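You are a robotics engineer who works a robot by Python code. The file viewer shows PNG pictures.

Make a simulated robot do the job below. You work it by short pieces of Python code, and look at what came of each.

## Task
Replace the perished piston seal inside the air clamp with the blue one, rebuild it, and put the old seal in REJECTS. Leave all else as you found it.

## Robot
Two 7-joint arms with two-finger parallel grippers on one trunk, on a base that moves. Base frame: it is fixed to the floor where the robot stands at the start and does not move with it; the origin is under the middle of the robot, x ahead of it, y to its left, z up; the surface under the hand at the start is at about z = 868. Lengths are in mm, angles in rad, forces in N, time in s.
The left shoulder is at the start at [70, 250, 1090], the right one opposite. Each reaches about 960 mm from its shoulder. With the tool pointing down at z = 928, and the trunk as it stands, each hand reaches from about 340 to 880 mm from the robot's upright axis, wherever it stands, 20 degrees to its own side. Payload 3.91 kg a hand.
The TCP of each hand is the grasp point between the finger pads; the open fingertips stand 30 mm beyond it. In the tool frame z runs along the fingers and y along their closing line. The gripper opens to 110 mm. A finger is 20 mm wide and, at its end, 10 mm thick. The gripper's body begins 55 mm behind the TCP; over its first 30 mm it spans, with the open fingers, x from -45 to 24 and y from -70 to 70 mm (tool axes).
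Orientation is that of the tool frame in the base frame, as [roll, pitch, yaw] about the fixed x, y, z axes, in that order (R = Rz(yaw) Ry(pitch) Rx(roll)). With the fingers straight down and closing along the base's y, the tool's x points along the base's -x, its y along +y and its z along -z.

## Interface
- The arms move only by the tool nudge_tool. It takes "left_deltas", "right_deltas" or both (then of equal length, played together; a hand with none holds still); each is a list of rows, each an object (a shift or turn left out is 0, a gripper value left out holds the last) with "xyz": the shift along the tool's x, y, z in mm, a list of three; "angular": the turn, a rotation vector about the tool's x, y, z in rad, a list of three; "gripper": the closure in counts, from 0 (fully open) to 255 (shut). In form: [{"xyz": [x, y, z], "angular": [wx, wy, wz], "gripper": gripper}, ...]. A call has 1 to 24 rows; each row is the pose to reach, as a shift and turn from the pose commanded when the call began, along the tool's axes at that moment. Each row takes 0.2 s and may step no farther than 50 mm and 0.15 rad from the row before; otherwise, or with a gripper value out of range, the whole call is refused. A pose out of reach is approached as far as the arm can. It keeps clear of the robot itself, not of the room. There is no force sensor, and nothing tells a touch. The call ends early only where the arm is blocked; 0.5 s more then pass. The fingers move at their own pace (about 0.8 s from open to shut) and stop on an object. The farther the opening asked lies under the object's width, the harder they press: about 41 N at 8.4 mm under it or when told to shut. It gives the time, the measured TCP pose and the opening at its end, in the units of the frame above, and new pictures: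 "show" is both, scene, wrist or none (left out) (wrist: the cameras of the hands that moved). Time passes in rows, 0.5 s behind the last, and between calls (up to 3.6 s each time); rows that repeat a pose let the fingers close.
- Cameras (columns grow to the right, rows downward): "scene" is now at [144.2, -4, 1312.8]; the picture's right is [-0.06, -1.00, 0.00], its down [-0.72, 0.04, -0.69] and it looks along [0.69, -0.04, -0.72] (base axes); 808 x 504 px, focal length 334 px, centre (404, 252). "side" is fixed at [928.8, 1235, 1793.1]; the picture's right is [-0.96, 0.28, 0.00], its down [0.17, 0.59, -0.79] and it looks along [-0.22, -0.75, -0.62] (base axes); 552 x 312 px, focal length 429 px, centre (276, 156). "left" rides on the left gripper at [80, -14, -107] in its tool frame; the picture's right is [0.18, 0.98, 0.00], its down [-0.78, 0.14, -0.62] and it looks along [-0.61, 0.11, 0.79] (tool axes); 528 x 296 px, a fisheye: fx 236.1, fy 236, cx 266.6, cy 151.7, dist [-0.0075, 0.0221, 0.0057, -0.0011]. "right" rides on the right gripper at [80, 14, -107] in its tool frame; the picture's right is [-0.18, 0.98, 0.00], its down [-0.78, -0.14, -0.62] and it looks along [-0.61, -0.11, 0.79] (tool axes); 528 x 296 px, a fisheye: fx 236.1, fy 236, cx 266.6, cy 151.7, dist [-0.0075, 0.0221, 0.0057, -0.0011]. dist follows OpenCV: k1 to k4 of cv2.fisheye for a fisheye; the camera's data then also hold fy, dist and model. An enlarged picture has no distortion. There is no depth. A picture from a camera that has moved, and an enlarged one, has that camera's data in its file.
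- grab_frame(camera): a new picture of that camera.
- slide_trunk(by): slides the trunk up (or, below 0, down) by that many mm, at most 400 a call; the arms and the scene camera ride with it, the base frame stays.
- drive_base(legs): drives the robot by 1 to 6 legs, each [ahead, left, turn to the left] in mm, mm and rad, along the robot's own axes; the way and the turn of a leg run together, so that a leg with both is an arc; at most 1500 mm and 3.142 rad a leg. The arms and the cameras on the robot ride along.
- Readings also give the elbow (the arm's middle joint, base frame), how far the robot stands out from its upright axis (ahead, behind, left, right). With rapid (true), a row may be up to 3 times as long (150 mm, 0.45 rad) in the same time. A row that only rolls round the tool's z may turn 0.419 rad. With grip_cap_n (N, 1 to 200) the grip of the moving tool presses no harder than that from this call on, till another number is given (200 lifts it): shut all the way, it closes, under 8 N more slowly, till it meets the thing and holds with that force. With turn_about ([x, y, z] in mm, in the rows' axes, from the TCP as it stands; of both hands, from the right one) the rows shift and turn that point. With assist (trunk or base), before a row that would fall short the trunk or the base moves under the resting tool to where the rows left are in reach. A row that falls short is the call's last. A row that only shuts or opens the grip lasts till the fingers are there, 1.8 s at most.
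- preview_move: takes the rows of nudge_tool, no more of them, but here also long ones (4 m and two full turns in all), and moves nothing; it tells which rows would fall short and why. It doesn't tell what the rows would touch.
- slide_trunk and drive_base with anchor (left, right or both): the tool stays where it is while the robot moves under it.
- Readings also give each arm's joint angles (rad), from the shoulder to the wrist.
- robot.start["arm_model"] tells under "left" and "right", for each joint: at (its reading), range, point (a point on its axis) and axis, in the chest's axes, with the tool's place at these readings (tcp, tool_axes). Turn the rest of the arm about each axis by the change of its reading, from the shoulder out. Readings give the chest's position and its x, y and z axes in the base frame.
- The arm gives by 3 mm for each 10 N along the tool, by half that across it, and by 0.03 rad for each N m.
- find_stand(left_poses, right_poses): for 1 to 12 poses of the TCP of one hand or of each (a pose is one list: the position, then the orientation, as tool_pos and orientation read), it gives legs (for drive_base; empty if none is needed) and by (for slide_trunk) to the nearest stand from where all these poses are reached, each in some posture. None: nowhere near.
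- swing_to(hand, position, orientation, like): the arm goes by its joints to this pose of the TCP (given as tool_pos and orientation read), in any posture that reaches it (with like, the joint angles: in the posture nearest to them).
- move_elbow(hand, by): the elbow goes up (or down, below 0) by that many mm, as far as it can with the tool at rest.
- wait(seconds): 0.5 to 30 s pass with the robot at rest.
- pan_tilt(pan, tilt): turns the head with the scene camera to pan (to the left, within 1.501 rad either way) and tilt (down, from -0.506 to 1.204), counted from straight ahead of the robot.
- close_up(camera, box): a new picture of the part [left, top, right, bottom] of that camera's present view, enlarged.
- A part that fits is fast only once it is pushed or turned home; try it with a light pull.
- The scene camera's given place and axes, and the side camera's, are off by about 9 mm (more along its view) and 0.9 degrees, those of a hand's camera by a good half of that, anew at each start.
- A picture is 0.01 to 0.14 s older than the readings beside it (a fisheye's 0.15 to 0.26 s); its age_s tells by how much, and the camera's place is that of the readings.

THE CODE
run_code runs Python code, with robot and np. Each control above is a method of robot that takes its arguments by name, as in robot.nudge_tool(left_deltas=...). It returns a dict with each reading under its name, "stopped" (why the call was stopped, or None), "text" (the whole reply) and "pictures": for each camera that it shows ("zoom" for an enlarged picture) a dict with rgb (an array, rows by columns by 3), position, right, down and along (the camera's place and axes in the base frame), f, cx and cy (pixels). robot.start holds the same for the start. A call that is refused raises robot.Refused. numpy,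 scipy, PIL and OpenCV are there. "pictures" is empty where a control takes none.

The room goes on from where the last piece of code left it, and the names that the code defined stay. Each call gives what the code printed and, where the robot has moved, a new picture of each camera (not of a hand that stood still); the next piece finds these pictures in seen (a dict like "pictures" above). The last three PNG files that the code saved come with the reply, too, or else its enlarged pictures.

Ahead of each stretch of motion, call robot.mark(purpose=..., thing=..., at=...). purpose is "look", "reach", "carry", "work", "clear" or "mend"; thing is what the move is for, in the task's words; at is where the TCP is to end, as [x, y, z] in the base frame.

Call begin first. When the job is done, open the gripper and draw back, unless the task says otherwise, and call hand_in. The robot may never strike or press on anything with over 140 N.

Request:
begin()

```text
The code runs in /workdir/runs/start0.
time_s: 0.0
left_tool_pos: [422.6, 268.4, 1085.4]
left_orientation: [-3.142, -0.001, -3.141]
left_width: 110.2
left_joint angles: [1.625, 1.004, -1.051, 2.171, 1.937, -2.011, 1.257]
left_elbow: [298.8, 578.3, 1111.6]
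right_tool_pos: [498.5, -47.6, 1186.7]
right_orientation: [-3.14, -0.002, 3.14]
right_width: 110.0
right_joint angles: [1.887, 0.361, -1.196, 1.655, -1.204, 2.011, -1.71]
right_elbow: [430.1, -378.3, 1216.8]
trunk travel left (down, up): [-525.0, 415.0]
robot x, y, heading: [-0.3, 0.4, 0.003]
stands out: [544.0, 290.0, 659.0, 451.0]
chest position: [5.0, 0.9, 1089.7]
chest axes: [[1.0, 0.0, -0.0037], [0.0, 1.0, -0.0009], [0.0037, 0.0009, 1.0]]
head pan, tilt: [-0.059, 0.799]
at 0 s; pictures: scene, right, left, side
```

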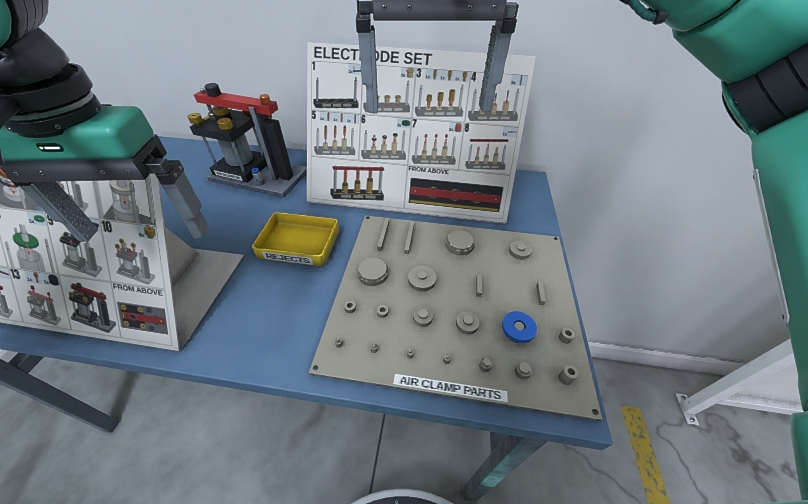

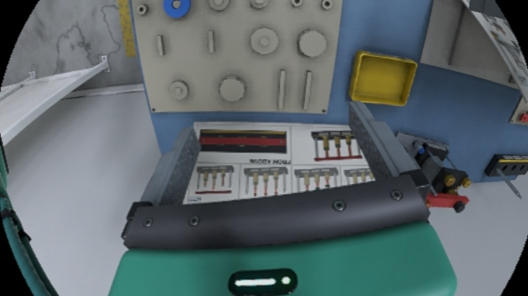

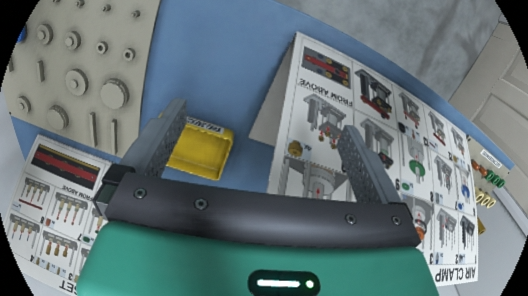

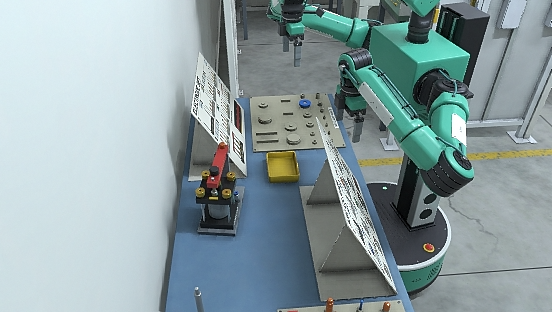

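```python
from PIL import Image
import json
def save(p,name):
    Image.fromarray(np.asarray(p['rgb']).astype('uint8')).save(name)
print(robot.start.keys())
print(robot.start['arm_model'])
for cam,box,n in [('scene',[170,70,320,200],'a.png'),('side',[180,130,260,240],'b.png'),('left',[260,20,500,290],'c.png')]:
    r=robot.close_up(camera=cam,box=box)
    p=r['pictures']['zoom']; save(p,n); print({k:v for k,v in p.items() if k!='rgb'},p['rgb'].shape)
```

```text
dict_keys(['stopped', 'text', 'time_s', 'left_tool_pos', 'left_orientation', 'left_width', 'left_joint angles', 'left_elbow', 'right_tool_pos', 'right_orientation', 'right_width', 'right_joint angles', 'right_elbow', 'trunk travel left (down, up)', 'robot x, y, heading', 'stands out', 'chest position', 'chest axes', 'head pan, tilt', 'pictures', 'arm_model'])
{'left': {'at': [1.62525, 1.00356, -1.05086, 2.17067, 1.93732, -2.0101, 1.25716], 'range': [[-1.15192, 2.96706], [-0.40143, 2.56563], [-2.56563, 2.56563], [0.03491, 2.51327], [-2.86234, 2.86234], [-2.00713, 2.00713], [-3.00197, 3.00197]], 'point': [[66.0, 173.4, 0.7], [66.0, 249.0, 0.8], [130.3, 350.2, 4.7], [294.6, 577.0, 24.4], [344.1, 483.7, 81.4], [413.7, 266.9, 188.6], [414.0, 267.0, 133.6]], 'axis': [[0.0, -1.0, -0.0009], [-0.0581, -0.0009, 0.9983], [-0.5364, -0.8434, -0.032], [0.4687, -0.2661, -0.8423], [-0.2766, 0.8614, -0.4261], [-0.9512, -0.3085, -0.0063], [-0.0063, -0.0011, 1.0]], 'slides': [False, False, False, False, False, False, False], 'tcp': [414.9, 267.1, -1.4], 'tool_axes': [[-1.0, 0.0, -0.0063], [0.0, 1.0, 0.0011], [0.0063, 0.0011, -1.0]]}, 'right': {'at': [1.88653, 0.36216, -1.19485, 1.65405, -1.20428, 2.00992, -1.71042], 'range': [[-1.15192, 2.96706], [-0.40143, 2.56563], [-2.56563, 2.56563], [0.03491, 2.51327], [-2.86234, 2.86234], [-2.00713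, 2.00713], [-3.00197, 3.00197]], 'point': [[66.0, -175.4, 0.4], [66.0, -251.0, 0.3], [172.5, -293.6, 35.5], [425.1, -375.4, 126.7], [457.7, -275.0, 183.8], [488.6, -49.6, 291.2], [489.0, -49.5, 236.2]], 'axis': [[0.0, -1.0, -0.0009], [0.3139, 0.0009, -0.9494], [0.8879, -0.3545, 0.2933], [-0.4155, -0.3441, 0.842], [0.1231, 0.8959, 0.4268], [-0.9903, 0.139, -0.0062], [0.0064, 0.0009, -1.0]], 'slides': [False, False, False, False, False, False, False], 'tcp': [489.9, -49.4, 101.2], 'tool_axes': [[-1.0, -0.0002, -0.0064], [-0.0002, 1.0, 0.0009], [0.0064, 0.0009, -1.0]]}}
{'position': array([ 144.2,   -4. , 1312.8]), 'right': array([-0.0587, -0.9983,  0.0012]), 'down': array([-0.7187,  0.0415, -0.6941]), 'along': array([ 0.6929, -0.0416, -0.7199]), 'f': 1294.3, 'cx': 1020.4, 'cy': 705.6, 'age_s': 0.047} (504, 808, 3)
{'position': array([ 928.8, 1235. , 1793.1]), 'right': array([-0.9602,  0.2795,  0.    ]), 'down': array([ 0.1729,  0.594 , -0.7857]), 'along': array([-0.2196, -0.7543, -0.6187]), 'f': 1215.7, 'cx': 434.8, 'cy': 73.7, 'age_s': 0.12} (312, 552, 3)
{'position': array([ 342.6,  254.5, 1191.6]), 'right': array([-0.179 ,  0.9839, -0.0011]), 'down': array([0.7769, 0.1421, 0.6134]), 'along': array([ 0.6037,  0.109 , -0.7898]), 'f': 263.7, 'cx': 37.9, 'cy': 255.1, 'age_s': 0.226} (528, 528, 3)
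at 0 s; pictures: a.png, b.png, c.png
```

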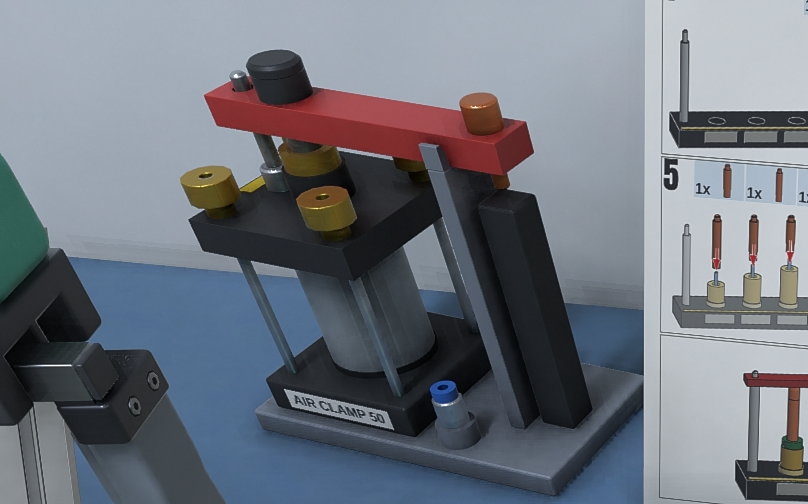

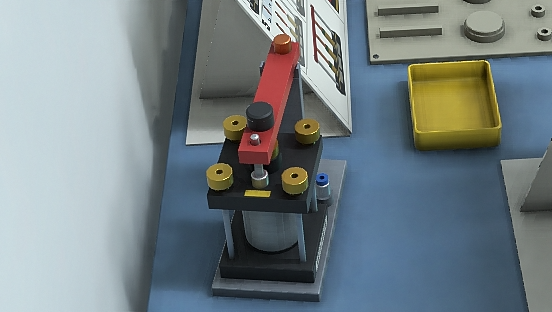

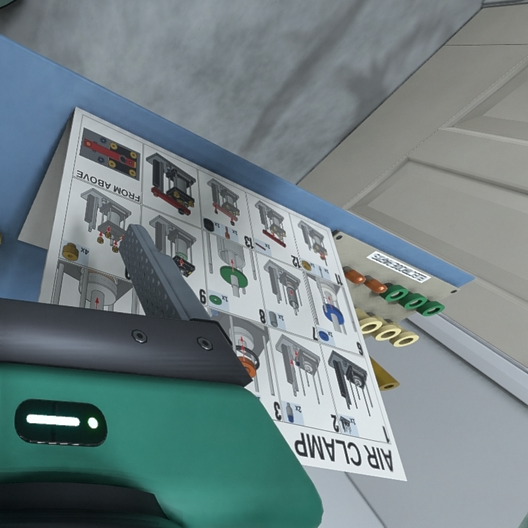

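```python
robot.mark(purpose="look",thing="air clamp instruction board",at=[422.6,268.4,1085.4])
r=robot.pan_tilt(pan=0.85,tilt=0.65)
print(r['text'])
```

```text
time_s: 1.6
left_tool_pos: [422.7, 268.5, 1085.3]
left_orientation: [-3.14, -0.001, -3.141]
left_width: 110.2
left_joint angles: [1.625, 1.004, -1.051, 2.169, 1.937, -2.011, 1.257]
left_elbow: [298.8, 578.3, 1111.6]
right_tool_pos: [498.8, -47.4, 1186.9]
right_orientation: [-3.14, -0.002, 3.14]
right_width: 110.0
right_joint angles: [1.887, 0.361, -1.196, 1.651, -1.204, 2.011, -1.71]
right_elbow: [430.1, -378.3, 1216.8]
trunk travel left (down, up): [-525.0, 415.0]
robot x, y, heading: [-0.3, 0.4, 0.003]
stands out: [544.0, 290.0, 659.0, 450.0]
chest position: [5.0, 0.9, 1089.7]
chest axes: [[1.0, 0.0, -0.0037], [0.0, 1.0, -0.001], [0.0037, 0.001, 1.0]]
head pan, tilt: [0.85, 0.649]
at 2 s; pictures: scene, side
```

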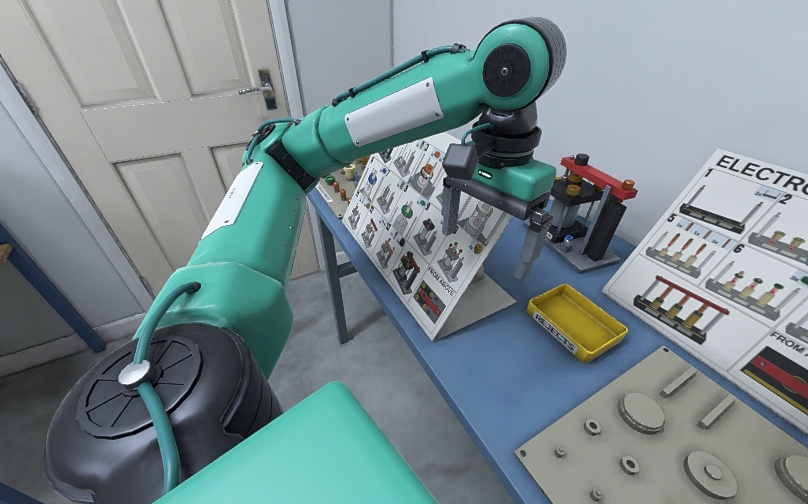

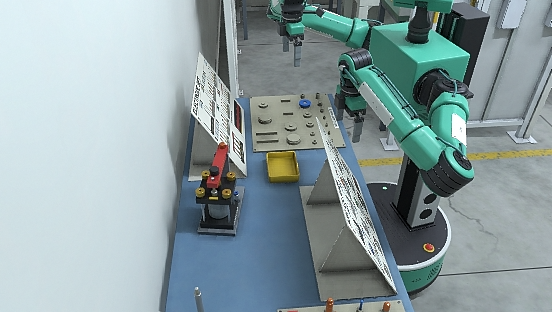

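```python
def zoom(cam,box,n):
    r=robot.close_up(camera=cam,box=box)
    p=r['pictures']['zoom']; save(p,n); return p
z1=zoom('scene',[335,130,515,245],'a.png')
z2=zoom('scene',[335,225,515,340],'b.png')
z3=zoom('left',[370,60,490,290],'c.png')
```

```text
at 2 s; pictures: a.png, b.png, c.png
```

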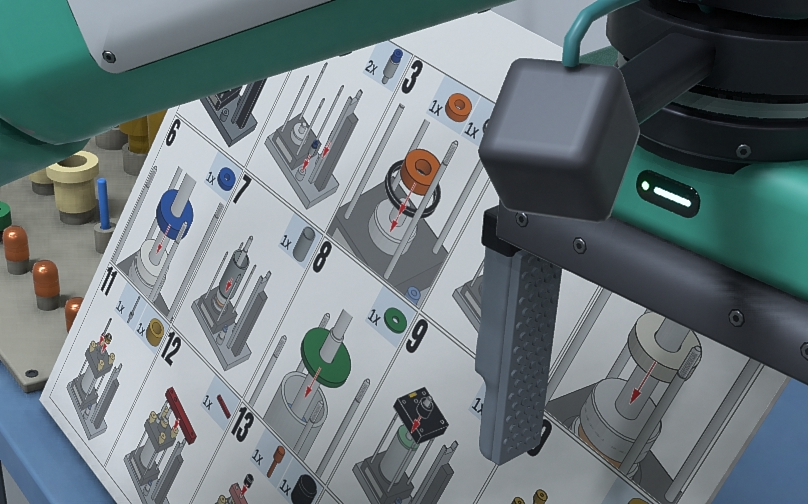

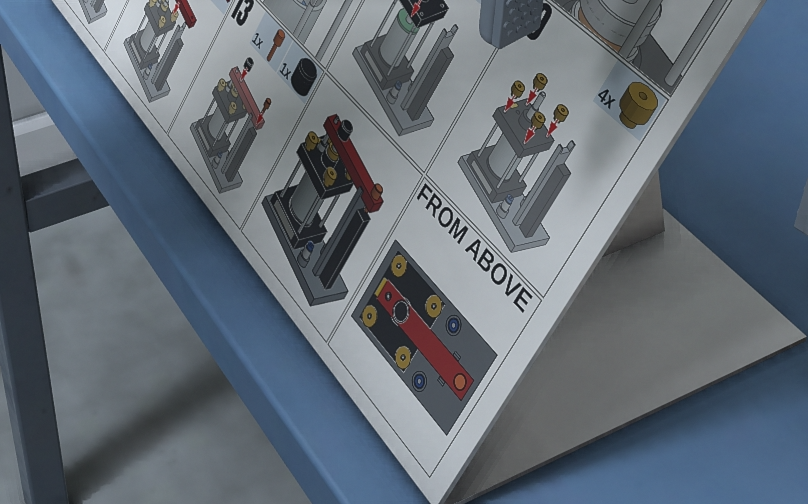

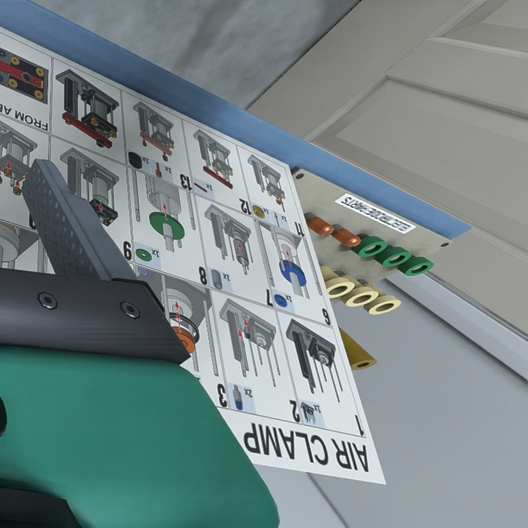

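```python
import cv2
from scipy.spatial.transform import Rotation as Rot
np.set_printoptions(precision=3,suppress=True,linewidth=160)
def ray(p,u,v):
    if p.get('dist') is not None and p.get('model','')!='':
        K=np.array([[p['f'],0,p['cx']],[0,p.get('fy',p['f']),p['cy']],[0,0,1.]])
        xy=cv2.fisheye.undistortPoints(np.array([[[u,v]]],float),K,np.array(p['dist'],float))[0,0]
    else:
        xy=[(u-p['cx'])/p['f'],(v-p['cy'])/p['f']]
    d=np.array(p['right'])*xy[0]+np.array(p['down'])*xy[1]+np.array(p['along'])
    return np.array(p['position'],float),d/np.linalg.norm(d)
def hit(p,u,v,z):
    o,d=ray(p,u,v); return o+d*(z-o[2])/d[2]
def proj(p,X):
    X=np.atleast_2d(X)-np.array(p['position'])
    c=np.stack([X@np.array(p['right']),X@np.array(p['down']),X@np.array(p['along'])],1)
    if p.get('dist') is not None:
        K=np.array([[p['f'],0,p['cx']],[0,p.get('fy',p['f']),p['cy']],[0,0,1.]])
        return cv2.fisheye.projectPoints(c[None].astype(float),np.zeros(3),np.zeros(3),K,np.array(p['dist'],float))[0][0]
    return np.stack([p['cx']+p['f']*c[:,0]/c[:,2],p['cy']+p['f']*c[:,1]/c[:,2]],1)
def tri(*obs):
    A=np.zeros((3,3));b=np.zeros(3);L=[]
    for p,u,v in obs:
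        o,d=ray(p,u,v);M=np.eye(3)-np.outer(d,d);A+=M;b+=M@o;L.append((o,M))
    X=np.linalg.solve(A,b)
    return X,[round(float(np.linalg.norm(M@(X-o))),2) for o,M in L]
S0=robot.start['pictures']['scene'];D0=robot.start['pictures']['side'];R0=robot.start['pictures']['right'];L0=robot.start['pictures']['left']
print({k:v for k,v in R0.items() if k!='rgb'})
for n,uv in dict(tab_fr=(611,444),tab_fl=(0,347),tab_br=(546,172),mat_fl=(309,373),mat_fr=(603,419),mat_br=(560,236),mat_bl=(364,215),blue=(519,327),rej=(295,240),clampbase_fl=(207,179),clampbase_fr=(283,197),board_fr=(180,350),board_br=(243,254),eb_l=(307,202),eb_r=(506,224)).items():
    print(n,hit(S0,*uv,868))
print(tri((S0,519,325),(R0,177,6),(D0,305,103)))
print(tri((S0,212,87),(D0,214,168)))
print(tri((S0,265,97),(D0,222,145)))
for n,uv in dict(bl=(198,233),br=(235,236),board1=(319,299),board2=(397,292),board3=(302,188)).items(): print(n,hit(D0,*uv,868))
print(tri((S0,307,43),(D0,200,53)))
```

```text
{'position': array([ 418.2,  -33.2, 1295.4]), 'right': array([ 0.179,  0.984, -0.001]), 'down': array([ 0.776, -0.141,  0.615]), 'along': array([ 0.605, -0.111, -0.789]), 'f': 236.1, 'cx': 266.6, 'cy': 151.7, 'fy': 236.0, 'dist': array([-0.007,  0.022,  0.006, -0.001]), 'model': 'fisheye', 'age_s': 0.224}
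tab_fr [ 240.886 -257.266  868.   ]
tab_fl [414.984 566.445 868.   ]
tab_br [ 819.94  -387.022  868.   ]
mat_fl [349.738 113.882 868.   ]
mat_fr [ 268.634 -260.922  868.   ]
mat_br [ 597.978 -334.74   868.   ]
mat_bl [683.404  46.786 868.   ]
blue [ 403.932 -195.146  868.   ]
rej [616.229 176.965 868.   ]
clampbase_fl [836.032 417.092 868.   ]
clampbase_fr [755.353 226.074 868.   ]
board_fr [395.009 304.167 868.   ]
board_br [584.254 266.177 868.   ]
eb_l [734.312 170.868 868.   ]
eb_r [ 638.732 -239.501  868.   ]
(array([ 396.156, -185.953,  881.094]), [4.73, 1.91, 5.29])
(array([ 845.669,  334.822, 1061.229]), [8.34, 8.34])
(array([ 804.876,  226.266, 1053.975]), [10.01, 10.01])
bl [912.007 384.657 868.   ]
br [813.398 424.958 868.   ]
board1 [657.579 680.394 868.   ]
board2 [464.322 716.067 868.   ]
board3 [566.962 288.548 868.   ]
(array([ 798.546,   92.198, 1209.238]), [61.79, 61.79])
at 2 s; pictures: none, as the robot has not moved
```

```python
z1=zoom('right',[125,0,345,125],'a.png')
z2=zoom('side',[190,135,255,240],'b.png')
z3=zoom('scene',[535,140,655,280],'c.png')
```

```text
at 2 s; pictures: a.png, b.png, c.png
```

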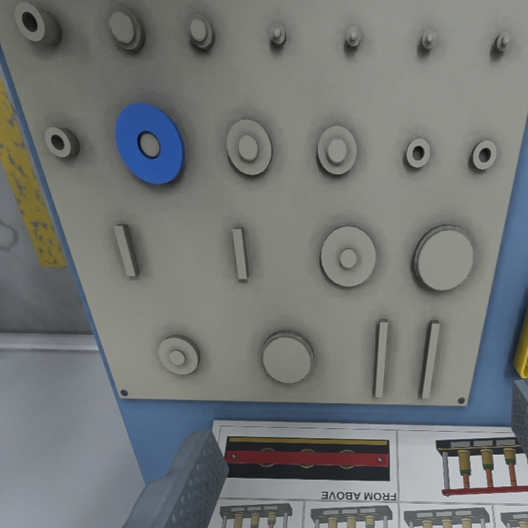

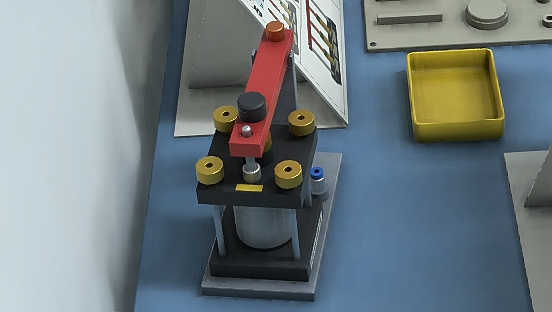

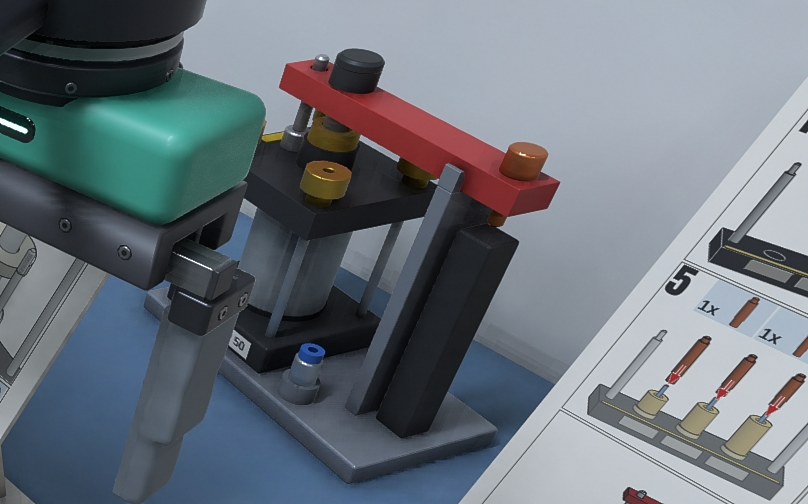

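```python
S1=robot.grab_frame(camera='scene')['pictures']['scene']
zl=zoom('left',[370,60,490,290],'c.png')
zs=zoom('side',[290,100,410,310],'a.png')
TH=-0.208
def uv2xy(u,v,z=0): return np.array([u*np.cos(TH)-v*np.sin(TH),u*np.sin(TH)+v*np.cos(TH),z])
def xy2uv(X): X=np.asarray(X); return np.array([X[0]*np.cos(TH)+X[1]*np.sin(TH),-X[0]*np.sin(TH)+X[1]*np.cos(TH),X[2]])
X,e=tri((zl,385,484),(D0,346,225));print(xy2uv(X),e)
X,e=tri((S0,535,56),(D0,200,53));print(xy2uv(X),e)
X,e=tri((S0,212,87),(D0,214,168));print(xy2uv(X),e)
X,e=tri((S0,265,97),(D0,222,145));print(xy2uv(X),e)
P=[list(uv2xy(*p))+[np.pi,0,np.pi+TH] for p in [(771,510,1100),(771,510,950),(350,140,900),(350,-150,900),(600,-120,900),(600,140,900)]]
print(robot.find_stand(right_poses=P)['text'])
```

```text
[ 460.057  793.903 1120.534] [0.12, 0.12]
[ 824.224 -101.143 1120.616] [9.69, 9.69]
[ 758.3    502.238 1061.229] [8.34, 8.34]
[ 740.802  387.599 1053.975] [10.01, 10.01]
legs: [[300.0, 300.0, 0.0]]
by: 300.0
at 2 s; pictures: scene, side, c.png, a.png
```

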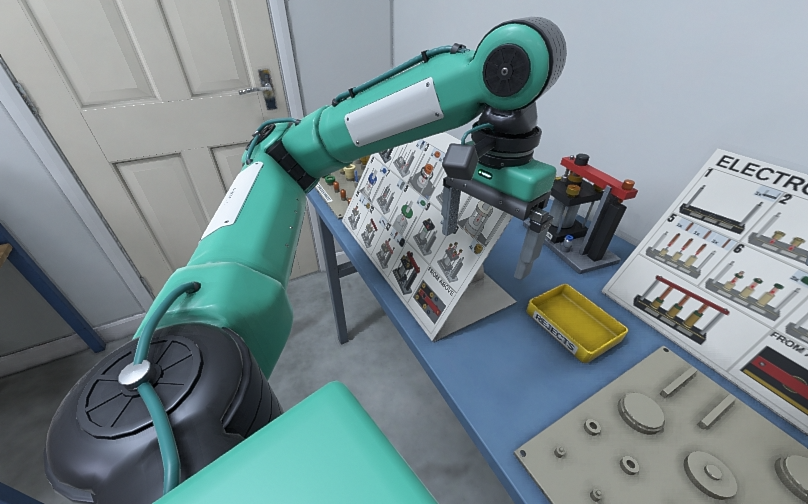

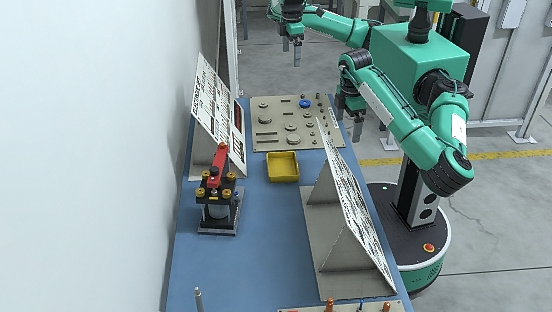

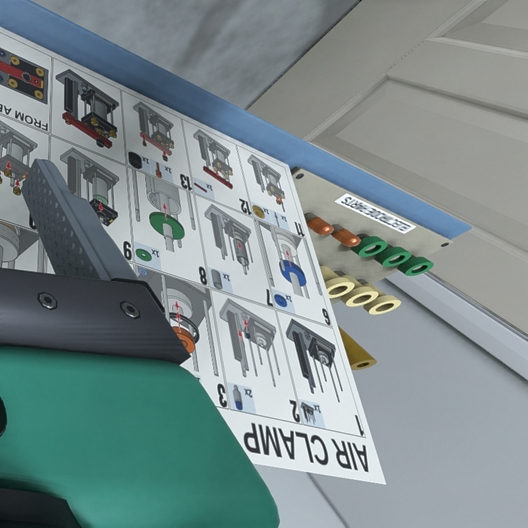

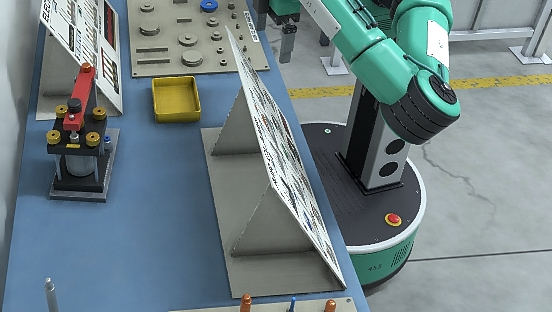

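```python
from scipy.optimize import least_squares
AM=robot.start['arm_model']
def fk(q,side='right',allp=False):
    m=AM[side];R=np.eye(3);t=np.zeros(3);pts=[]
    for i in range(7):
        a=np.array(m['axis'][i]);a=a/np.linalg.norm(a);p=np.array(m['point'][i])
        pts.append(R@p+t)
        Ri=Rot.from_rotvec(a*(q[i]-m['at'][i])).as_matrix()
        t=R@(p-Ri@p)+t;R=R@Ri
    T=R@np.array(m['tcp'])+t;RT=R@np.array(m['tool_axes']).T
    return (T,RT,pts) if allp else (T,RT)
RNG=np.array(AM['right']['range'])
def ik(P,R,q0,side='right',w=0.3):
    mid=RNG.mean(1);half=(RNG[:,1]-RNG[:,0])/2
    def f(q):
        T,RT=fk(q,side)
        return np.r_[(T-P),200*Rot.from_matrix(R.T@RT).as_rotvec(),w*((q-mid)/half)**3*3]
    s=least_squares(f,np.clip(q0,RNG[:,0]+.01,RNG[:,1]-.01),bounds=(RNG[:,0],RNG[:,1]),max_nfev=60)
    return s.x,np.linalg.norm(s.fun[:6]),np.min(np.minimum(s.x-RNG[:,0],RNG[:,1]-s.x))
def Rdown(yaw=0,tilt=0):
    # table frame: yaw about z; tilt>0 leans fingers forward (away from camera side)
    return Rot.from_euler('z',yaw).as_matrix()@Rot.from_euler('y',-tilt).as_matrix()@np.diag([-1,1,-1.])
tests=[((760,510,1150),0,0),((760,510,1150),1.57,0),((760,510,950),0,0),((760,510,950),0,0.8),((760,510,950),0,1.4),((370,140,890),0,0),((370,-150,890),0,0),((600,-120,890),0,0),((600,140,890),0,0),((500,-100,890),1.57,0),((370,140,1100),0,0)]
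q0=np.array(AM['right']['at'])
for (ru,rv,hd,dz) in [(80,400,0,200),(80,450,0,250),(110,400,0,250),(110,330,0,250),(80,400,-0.3,250),(80,330,0.2,250)]:
    print(ru,rv,hd,dz)
    Rb=Rot.from_euler('z',hd).as_matrix()
    for P,y,t in tests:
        Pc=Rb.T@(np.array(P)-np.array([ru+5,rv,1090+dz]))
        q,e,m=ik(Pc,Rb.T@Rdown(y,t),q0)
        el=Rb@fk(q,allp=True)[2][3]+np.array([ru+5,rv,1090+dz])
        print('  ',P,y,t,'err %.1f marg %.2f'%(e,m),q.round(2),el.round(0))
```

```text
80 400 0 200
   (760, 510, 1150) 0 0 err 0.0 marg 0.30 [ 1.72 -0.1  -1.71  0.91 -1.35  1.54 -2.14] [ 543.  210. 1347.]
   (760, 510, 1150) 1.57 0 err 102.7 marg 0.00 [ 1.81  0.03 -1.82  1.37 -1.57  1.28 -3.  ] [ 541.  158. 1381.]
   (760, 510, 950) 0 0 err 0.0 marg 0.26 [ 1.38 -0.14 -1.69  0.81 -1.65  1.38 -2.18] [ 537.  223. 1213.]
   (760, 510, 950) 0 0.8 err 0.0 marg 0.37 [ 1.43 -0.03 -1.96  1.33 -2.5   1.18 -1.39] [ 545.  178. 1228.]
   (760, 510, 950) 0 1.4 err 0.0 marg 0.00 [ 1.52 -0.26 -2.45  1.31 -2.86  1.39 -0.74] [ 533.  263. 1256.]
   (370, 140, 890) 0 0 err 0.0 marg 0.07 [ 0.81  1.16 -1.57  2.44 -2.31  1.37 -1.78] [ 281. -209. 1166.]
   (370, -150, 890) 0 0 err 0.0 marg 0.34 [ 0.22  1.79 -1.08  2.08 -1.84  0.73 -2.66] [ 145. -246. 1358.]
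   (600, -120, 890) 0 0 err 0.0 marg 0.23 [ 1.07  1.26 -1.49  1.61 -1.74  1.18 -2.77] [ 275. -226. 1224.]
   (600, 140, 890) 0 0 err 0.0 marg 0.66 [ 1.22  0.89 -1.69  1.85 -1.9   1.27 -2.12] [ 401. -150. 1197.]
   (500, -100, 890) 1.57 0 err 120.0 marg 0.00 [ 1.67  1.26 -2.57  2.09 -2.64  0.9  -3.  ] [ 286. -228. 1287.]
   (370, 140, 1100) 0 0 err 42.3 marg 0.00 [ 1.42  1.19 -1.42  2.51 -1.45  1.65 -1.81] [ 316. -215. 1269.]
80 450 0 250
   (760, 510, 1150) 0 0 err 0.0 marg 0.43 [ 1.66  0.03 -1.73  1.07 -1.42  1.48 -2.12] [ 550.  206. 1372.]
   (760, 510, 1150) 1.57 0 err 98.1 marg 0.00 [ 1.85  0.09 -2.01  1.47 -1.57  1.11 -3.  ] [ 537.  182. 1445.]
   (760, 510, 950) 0 0 err 0.0 marg 0.37 [ 1.31 -0.03 -1.7   0.89 -1.7   1.32 -2.19] [ 536.  231. 1236.]
   (760, 510, 950) 0 0.8 err 0.0 marg 0.26 [ 1.36  0.07 -2.    1.37 -2.6   1.12 -1.35] [ 541.  190. 1250.]
   (760, 510, 950) 0 1.4 err 7.1 marg 0.00 [ 1.47 -0.24 -2.57  1.31 -2.86  1.38 -0.63] [ 534.  303. 1288.]
   (370, 140, 890) 0 0 err 0.0 marg 0.19 [ 0.57  1.25 -1.43  2.32 -2.38  1.22 -1.94] [ 232. -174. 1220.]
   (370, -150, 890) 0 0 err 0.0 marg 0.18 [ 0.05  1.71 -1.    1.88 -1.76  0.63 -2.82] [ 160. -199. 1381.]
   (600, -120, 890) 0 0 err 0.0 marg 0.08 [ 0.99  1.23 -1.5   1.42 -1.7   1.07 -2.92] [ 279. -171. 1259.]
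   (600, 140, 890) 0 0 err 0.0 marg 0.75 [ 1.11  0.95 -1.66  1.76 -1.94  1.18 -2.24] [ 374. -114. 1228.]
   (500, -100, 890) 1.57 0 err 113.6 marg 0.00 [ 1.53  1.32 -2.57  1.85 -2.86  0.52 -3.  ] [ 259. -186. 1320.]
   (370, 140, 1100) 0 0 err 32.9 marg 0.00 [ 1.22  1.41 -1.43  2.51 -1.65  1.52 -2.04] [ 231. -193. 1314.]
110 400 0 250
   (760, 510, 1150) 0 0 err 0.0 marg 0.35 [ 1.66 -0.05 -1.73  1.07 -1.42  1.47 -2.03] [ 578.  189. 1373.]
   (760, 510, 1150) 1.57 0 err 86.5 marg 0.00 [ 1.78  0.02 -1.89  1.42 -1.57  1.22 -3.  ] [ 573.  160. 1420.]
   (760, 510, 950) 0 0 err 0.0 marg 0.30 [ 1.3  -0.11 -1.7   0.9  -1.72  1.33 -2.1 ] [ 562.  211. 1233.]
   (760, 510, 950) 0 0.8 err 0.0 marg 0.28 [ 1.35 -0.04 -2.    1.35 -2.58  1.19 -1.3 ] [ 569.  182. 1246.]
   (760, 510, 950) 0 1.4 err 0.0 marg 0.00 [ 1.43 -0.31 -2.54  1.28 -2.86  1.43 -0.66] [ 553.  282. 1274.]
   (370, 140, 890) 0 0 err 0.0 marg 0.13 [ 0.59  1.14 -1.54  2.39 -2.49  1.32 -1.77] [ 287. -205. 1186.]
   (370, -150, 890) 0 0 err 0.0 marg 0.45 [ 0.03  1.73 -1.05  2.04 -1.99  0.61 -2.55] [ 189. -249. 1388.]
   (600, -120, 890) 0 0 err 0.0 marg 0.26 [ 0.98  1.27 -1.53  1.61 -1.79  1.06 -2.74] [ 297. -227. 1264.]
   (600, 140, 890) 0 0 err 0.0 marg 0.65 [ 1.1   0.9  -1.68  1.86 -2.01  1.21 -2.08] [ 417. -151. 1218.]
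   (500, -100, 890) 1.57 0 err 100.7 marg 0.00 [ 1.53  1.29 -2.57  2.02 -2.78  0.73 -3.  ] [ 303. -232. 1319.]
   (370, 140, 1100) 0 0 err 59.6 marg 0.00 [ 1.22  1.2  -1.45  2.51 -1.61  1.6  -1.83] [ 336. -216. 1286.]
110 330 0 250
   (760, 510, 1150) 0 0 err 0.0 marg 0.15 [ 1.62 -0.25 -1.69  0.82 -1.45  1.51 -2.08] [ 563.  196. 1359.]
   (760, 510, 1150) 1.57 0 err 89.3 marg 0.00 [ 1.74 -0.12 -1.85  1.27 -1.57  1.24 -3.  ] [ 571.  146. 1405.]
   (760, 510, 950) 0 0 err 0.0 marg 0.07 [ 1.26 -0.33 -1.66  0.58 -1.74  1.34 -2.19] [ 535.  229. 1228.]
   (760, 510, 950) 0 0.8 err 0.0 marg 0.20 [ 1.3  -0.2  -1.96  1.14 -2.56  1.19 -1.37] [ 553.  178. 1230.]
   (760, 510, 950) 0 1.4 err 2.4 marg 0.00 [ 1.34 -0.4  -2.45  1.08 -2.86  1.38 -0.8 ] [ 531.  247. 1244.]
   (370, 140, 890) 0 0 err 0.0 marg 0.14 [ 0.9   0.89 -1.87  2.37 -2.48  1.37 -1.49] [ 387. -219. 1169.]
   (370, -150, 890) 0 0 err 0.0 marg 0.34 [-0.02  1.65 -0.96  2.17 -2.19  0.76 -2.31] [ 193. -321. 1357.]
   (600, -120, 890) 0 0 err 0.0 marg 0.45 [ 0.99  1.2  -1.54  1.72 -1.88  1.1  -2.55] [ 317. -287. 1252.]
   (600, 140, 890) 0 0 err 0.0 marg 0.67 [ 1.14  0.74 -1.74  1.85 -2.02  1.24 -1.94] [ 459. -177. 1209.]
   (500, -100, 890) 1.57 0 err 77.0 marg 0.00 [ 1.57  1.13 -2.57  2.11 -2.59  0.86 -3.  ] [ 360. -279. 1324.]
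   (370, 140, 1100) 0 0 err 52.9 marg 0.00 [ 1.28  0.85 -1.51  2.51 -1.64  1.67 -1.48] [ 449. -208. 1261.]
80 400 -0.3 250
   (760, 510, 1150) 0 0 err 38.7 marg 0.00 [ 1.56 -0.4  -1.57  0.77 -1.58  1.44 -2.27] [ 470.  201. 1339.]
   (760, 510, 1150) 1.57 0 err 128.2 marg 0.00 [ 1.86 -0.36 -2.01  1.21 -1.57  0.97 -3.  ] [ 460.  188. 1437.]
   (760, 510, 950) 0 0 err 51.6 marg 0.00 [ 1.2  -0.4  -1.57  0.69 -1.91  1.23 -2.32] [ 447.  208. 1211.]
   (760, 510, 950) 0 0.8 err 0.0 marg 0.00 [ 1.18 -0.4  -1.86  0.9  -2.63  1.01 -1.68] [ 443.  209. 1200.]
   (760, 510, 950) 0 1.4 err 59.5 marg 0.00 [ 1.35 -0.4  -2.23  1.09 -2.86  1.06 -1.1 ] [ 460.  200. 1252.]
   (370, 140, 890) 0 0 err 0.0 marg 0.34 [ 1.03  0.78 -1.81  2.17 -2.25  1.32 -1.91] [ 237. -190. 1184.]
   (370, -150, 890) 0 0 err 0.0 marg 0.24 [ 0.96  1.29 -1.58  1.87 -1.94  1.07 -2.76] [  65. -252. 1264.]
   (600, -120, 890) 0 0 err 0.0 marg 0.13 [ 1.22  0.75 -1.7   1.28 -1.72  1.15 -2.87] [ 270. -191. 1233.]
   (600, 140, 890) 0 0 err 0.0 marg 0.72 [ 1.24  0.44 -1.8   1.52 -1.86  1.2  -2.28] [ 362. -109. 1218.]
   (500, -100, 890) 1.57 0 err 101.8 marg 0.00 [ 1.62  0.8  -2.57  1.85 -2.6   0.61 -3.  ] [ 267. -210. 1339.]
   (370, 140, 1100) 0 0 err 0.0 marg 0.06 [ 1.61  0.82 -1.8   2.45 -1.71  1.42 -1.81] [ 266. -211. 1348.]
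80 330 0.2 250
   (760, 510, 1150) 0 0 err 0.0 marg 0.44 [ 1.65  0.03 -1.73  0.99 -1.42  1.48 -2.  ] [ 590.  182. 1369.]
   (760, 510, 1150) 1.57 0 err 80.7 marg 0.00 [ 1.74  0.12 -1.86  1.34 -1.57  1.27 -3.  ] [ 592.  147. 1404.]
   (760, 510, 950) 0 0 err 0.0 marg 0.37 [ 1.31 -0.03 -1.68  0.8  -1.69  1.32 -2.07] [ 570.  206. 1235.]
   (760, 510, 950) 0 0.8 err 0.0 marg 0.35 [ 1.37  0.02 -2.01  1.26 -2.52  1.2  -1.26] [ 581.  184. 1253.]
   (760, 510, 950) 0 1.4 err 0.0 marg 0.00 [ 1.38 -0.18 -2.43  1.18 -2.86  1.45 -0.75] [ 556.  257. 1253.]
   (370, 140, 890) 0 0 err 0.0 marg 0.10 [ 0.58  1.09 -1.56  2.41 -2.53  1.37 -1.52] [ 378. -219. 1171.]
   (370, -150, 890) 0 0 err 0.0 marg 0.35 [ 0.09  1.79 -1.29  2.17 -2.31  0.5  -2.07] [ 277. -290. 1410.]
   (600, -120, 890) 0 0 err 0.0 marg 0.45 [ 0.68  1.42 -1.29  1.75 -1.83  1.01 -2.55] [ 331. -277. 1281.]
   (600, 140, 890) 0 0 err 0.0 marg 0.61 [ 1.03  0.98 -1.62  1.9  -2.04  1.22 -1.92] [ 465. -177. 1217.]
   (500, -100, 890) 1.57 0 err 81.2 marg 0.00 [ 1.52  1.4  -2.57  2.12 -2.69  0.84 -3.  ] [ 353. -272. 1320.]
   (370, 140, 1100) 0 0 err 69.0 marg 0.00 [ 1.21  1.11 -1.45  2.51 -1.59  1.63 -1.54] [ 451. -208. 1273.]
at 2 s; pictures: none, as the robot has not moved
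```

```python
robot.mark(purpose="reach",thing="air clamp (stand in front of it, arms above the boards)",at=[660,240,1417])
r=robot.slide_trunk(by=230)
print(r['text'])
S2=robot.grab_frame(camera='scene')['pictures']['scene']
```

```text
time_s: 5.0
left_tool_pos: [423.5, 270.3, 1313.3]
left_orientation: [-3.14, -0.003, -3.141]
left_width: 110.2
left_joint angles: [1.632, 1.005, -1.056, 2.169, 1.941, -2.007, 1.257]
left_elbow: [294.6, 576.1, 1342.0]
right_tool_pos: [499.1, -45.9, 1416.4]
right_orientation: [-3.14, -0.002, 3.14]
right_width: 110.0
right_joint angles: [1.888, 0.361, -1.196, 1.653, -1.201, 2.011, -1.71]
right_elbow: [431.2, -376.7, 1445.8]
trunk travel left (down, up): [-755.0, 185.0]
robot x, y, heading: [-0.3, 0.4, 0.003]
stands out: [544.0, 290.0, 660.0, 450.0]
chest position: [5.3, 1.0, 1318.8]
chest axes: [[1.0, 0.0, -0.0038], [0.0, 1.0, -0.001], [0.0038, 0.001, 1.0]]
head pan, tilt: [0.85, 0.649]
at 5 s; pictures: scene, right, left, side
```

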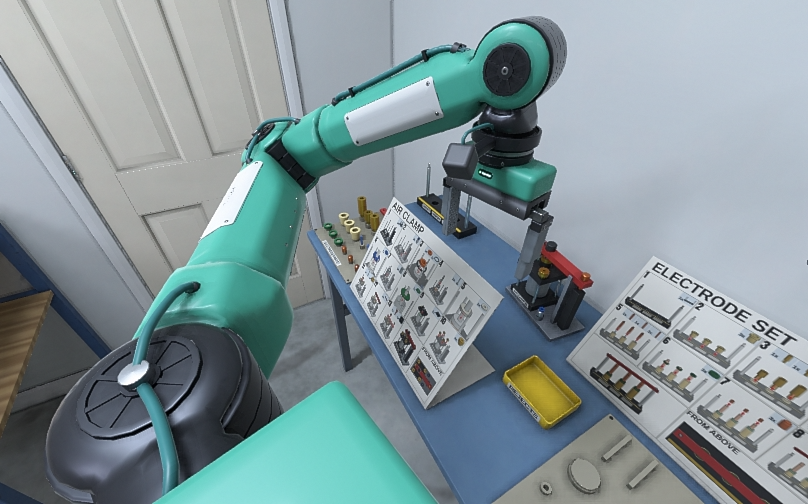

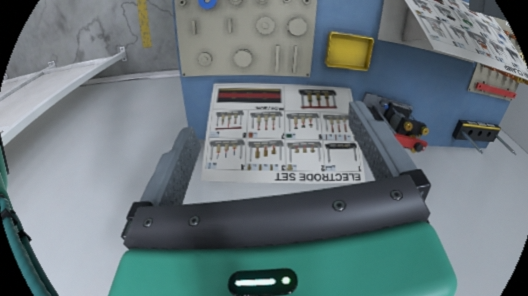

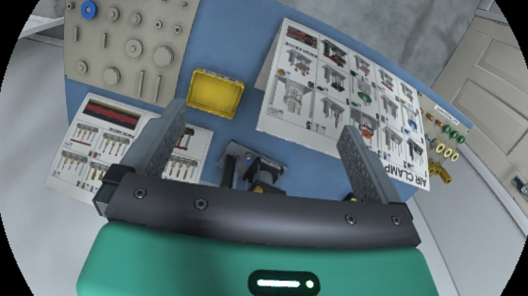

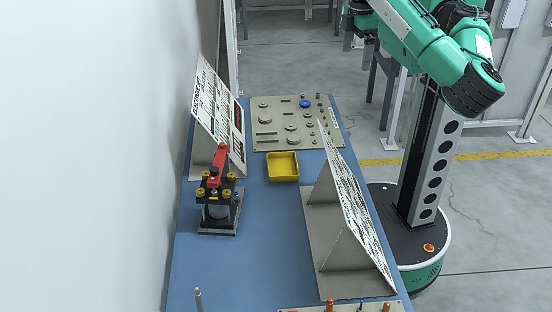

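```python
def rectify(cam,O,A,B,W,H,tiles):
    # plane image: X=O+A*s+B*t
    s,t=np.meshgrid((np.arange(W)+.5)/W,(np.arange(H)+.5)/H)
    X=O+s[...,None]*A+t[...,None]*B
    out=np.zeros((H,W,3),np.float32);ws=np.zeros((H,W),np.float32)
    for p in tiles:
        uv=proj(p,X.reshape(-1,3)).reshape(H,W,2).astype(np.float32)
        h,w=p['rgb'].shape[:2]
        im=cv2.remap(p['rgb'].astype(np.float32),uv[...,0],uv[...,1],cv2.INTER_CUBIC)
        m=np.clip(np.minimum(np.minimum(uv[...,0],w-1-uv[...,0]),np.minimum(uv[...,1],h-1-uv[...,1]))-1,0,30)
        out+=im*m[...,None];ws+=m
    return np.clip(out/np.maximum(ws,1e-6)[...,None],0,255).astype(np.uint8)
def cu(cam,box): return robot.close_up(camera=cam,box=[float(b) for b in box])['pictures']['zoom']
tiles=[cu('scene',[x,y,x+130,y+80]) for x in (335,400) for y in (190,260,330)]
BL=hit(S2,349,285,868);BR=hit(S2,426,410,868);TL=hit(S2,394,196,1121);TR=hit(S2,503,297,1121)
print([xy2uv(a) for a in (BL,BR,TL,TR)])
im=rectify('scene',TL,TR-TL,BL-TL,1600,1100,tiles)
Image.fromarray(im).save('a.png')
```

```text
[array([317.208, 820.967, 868.   ]), array([314.247, 384.486, 868.   ]), array([ 479.386,  827.268, 1121.   ]), array([ 470.094,  387.012, 1121.   ])]
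at 5 s; pictures: a.png
```

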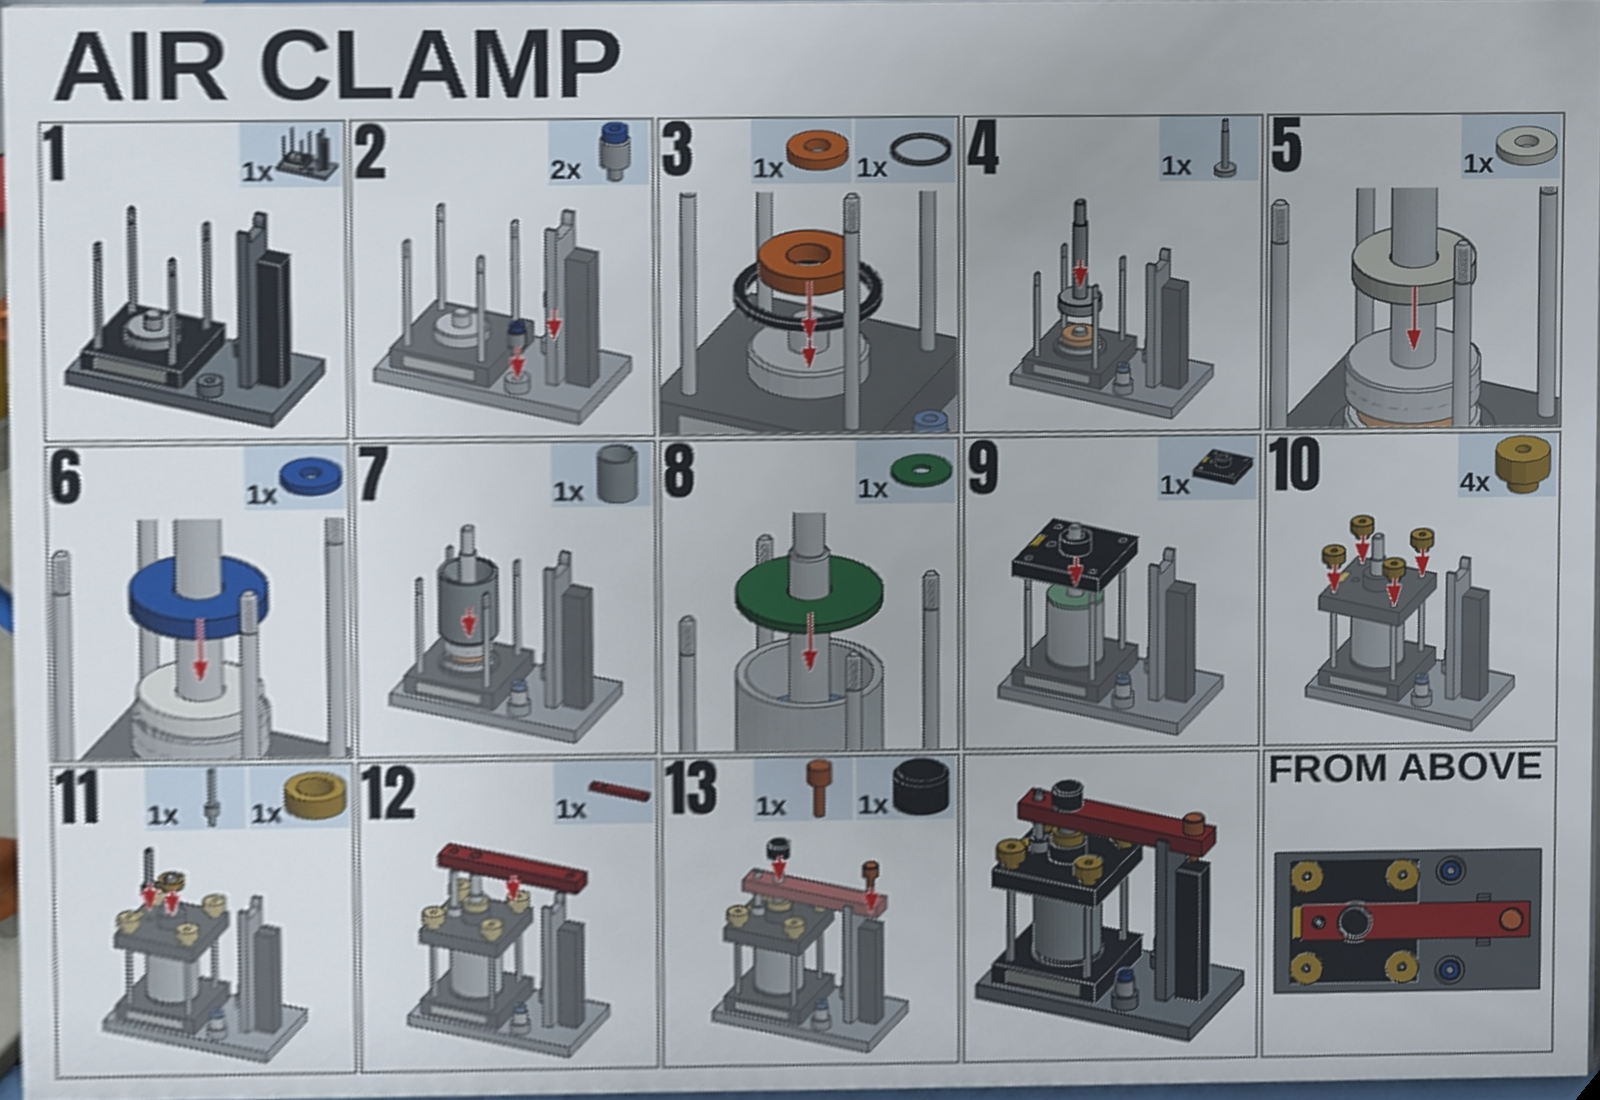

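```python
zS2=cu('scene',[490,240,620,345]); save(zS2,'b.png')
robot.mark(purpose="reach",thing="air clamp (stand in front of it)",at=[660,240,1417])
r=robot.drive_base(legs=[[146,351,-0.11]])
print(r['text'])
r=robot.pan_tilt(pan=-0.3,tilt=0.9)
print(r['text'])
```

```text
time_s: 8.0
left_tool_pos: [617.1, 557.0, 1313.4]
left_orientation: [-3.14, -0.002, 3.028]
left_width: 110.2
left_joint angles: [1.632, 1.005, -1.056, 2.171, 1.943, -2.009, 1.258]
left_elbow: [526.0, 877.2, 1342.7]
right_tool_pos: [657.7, 234.4, 1416.7]
right_orientation: [-3.139, -0.003, 3.029]
right_width: 110.0
right_joint angles: [1.89, 0.363, -1.194, 1.653, -1.201, 2.012, -1.709]
right_elbow: [550.8, -81.3, 1447.7]
trunk travel left (down, up): [-754.0, 186.0]
robot x, y, heading: [165.1, 335.0, -0.112]
stands out: [544.0, 290.0, 660.0, 450.0]
chest position: [172.2, 338.8, 1318.9]
chest axes: [[0.9936, -0.1133, -0.0036], [0.1133, 0.9936, -0.0011], [0.0037, 0.0007, 1.0]]
head pan, tilt: [0.852, 0.649]
time_s: 9.8
left_tool_pos: [617.3, 556.7, 1313.4]
left_orientation: [-3.14, -0.002, 3.028]
left_width: 110.2
left_joint angles: [1.632, 1.005, -1.056, 2.169, 1.943, -2.009, 1.257]
left_elbow: [526.0, 877.2, 1342.7]
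right_tool_pos: [657.9, 234.0, 1416.7]
right_orientation: [-3.139, -0.003, 3.029]
right_width: 110.0
right_joint angles: [1.89, 0.361, -1.196, 1.653, -1.201, 2.012, -1.71]
right_elbow: [550.8, -81.3, 1447.7]
trunk travel left (down, up): [-754.0, 186.0]
robot x, y, heading: [165.0, 334.9, -0.112]
stands out: [544.0, 290.0, 660.0, 450.0]
chest position: [172.3, 338.3, 1318.9]
chest axes: [[0.9935, -0.1135, -0.0037], [0.1135, 0.9935, -0.001], [0.0038, 0.0005, 1.0]]
head pan, tilt: [-0.298, 0.899]
at 10 s; pictures: scene, right, left, side, b.png
```

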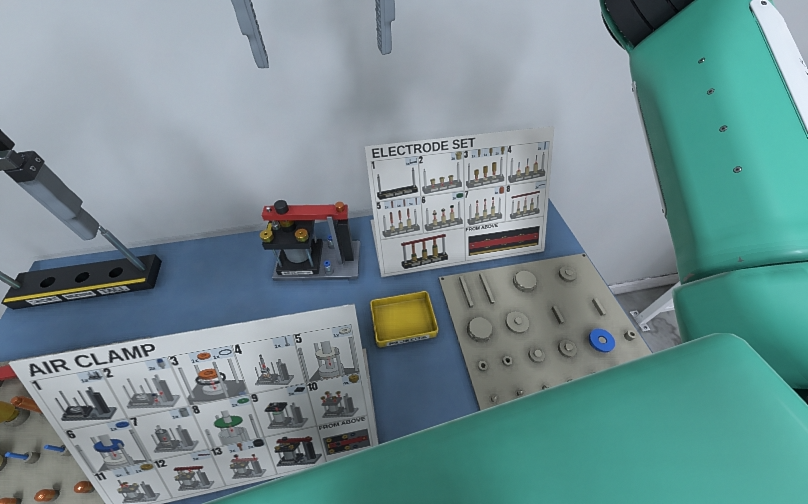

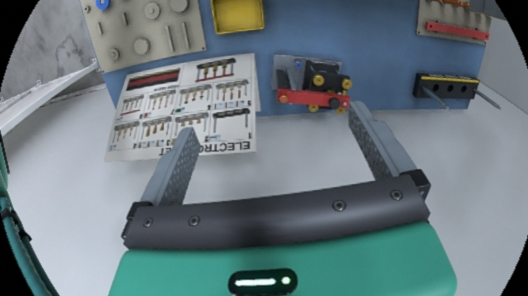

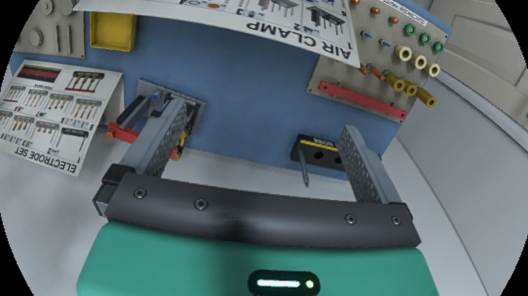

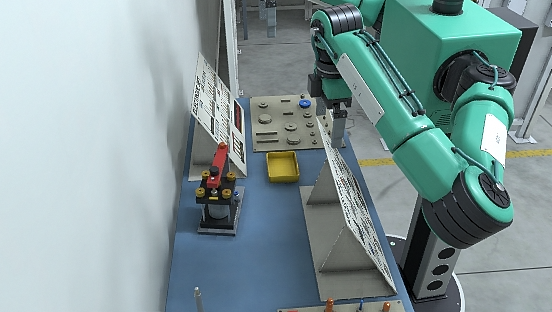

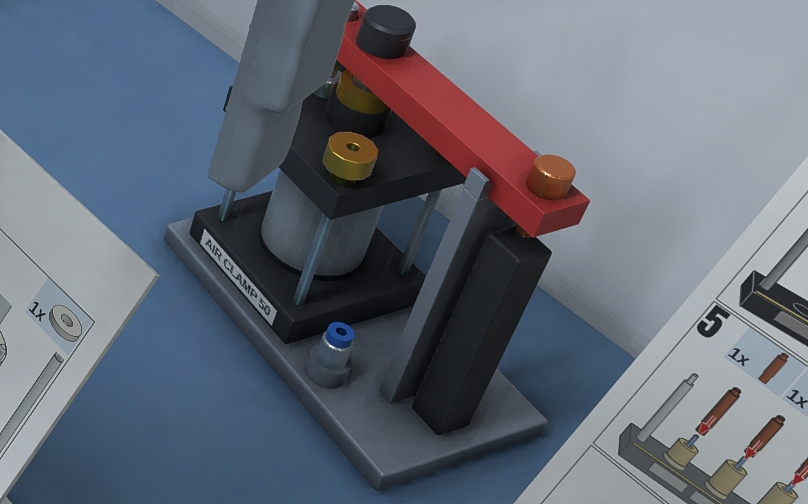

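```python
def look(cam,X,half):
    """enlarged view centred on base point X, half width in px of the plain picture"""
    p=robot.grab_frame(camera=cam)['pictures'][cam]
    h,w=p['rgb'].shape[:2]
    u,v=proj(p,X)[0]
    hv=half if cam in('left','right') else half*h/w
    l=np.clip(u-half,0,w-2*half);t=np.clip(v-hv,0,h-2*hv)
    return cu(cam,[l,t,l+2*half,t+2*hv])
def up(p,k=2):
    return cv2.resize(p['rgb'].astype(np.uint8),None,fx=k,fy=k,interpolation=cv2.INTER_CUBIC)
A_sc=cu('scene',[245,195,380,280]);A_sd=cu('side',[170,138,262,238]);A_r=cu('right',[266,40,356,130])
A_sd1=cu('side',[172,140,264,192]);A_sd2=cu('side',[172,186,264,238])
Image.fromarray(up(A_sc)).save('a.png');Image.fromarray(np.vstack([up(A_sd1),up(A_sd2)])).save('b.png');Image.fromarray(up(A_r)).save('c.png')
for p in (A_sc,A_sd1,A_sd2,A_r): print({k:v for k,v in p.items() if k!='rgb'},p['rgb'].shape)
```

```text
{'position': array([ 299.4,  299. , 1532.9]), 'right': array([-0.4  , -0.917,  0.002]), 'down': array([-0.72 ,  0.313, -0.62 ]), 'along': array([ 0.568, -0.249, -0.785]), 'f': 1979.5, 'cx': 946.5, 'cy': 338.0, 'age_s': 0.041} (504, 808, 3)
{'position': array([ 928.8, 1235. , 1793.1]), 'right': array([-0.96,  0.28,  0.  ]), 'down': array([ 0.173,  0.594, -0.786]), 'along': array([-0.22 , -0.754, -0.619]), 'f': 2571.6, 'cx': 624.0, 'cy': 96.0, 'age_s': 0.114} (312, 552, 3)
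{'position': array([ 928.8, 1235. , 1793.1]), 'right': array([-0.96,  0.28,  0.  ]), 'down': array([ 0.173,  0.594, -0.786]), 'along': array([-0.22 , -0.754, -0.619]), 'f': 2571.6, 'cx': 624.0, 'cy': -180.0, 'age_s': 0.114} (312, 552, 3)
{'position': array([ 579. ,  255.5, 1524.6]), 'right': array([ 0.289,  0.957, -0.003]), 'down': array([ 0.756, -0.227,  0.614]), 'along': array([ 0.587, -0.179, -0.789]), 'f': 1176.6, 'cx': 10.9, 'cy': 636.3, 'age_s': 0.218} (528, 528, 3)
at 10 s; pictures: a.png, b.png, c.png
```

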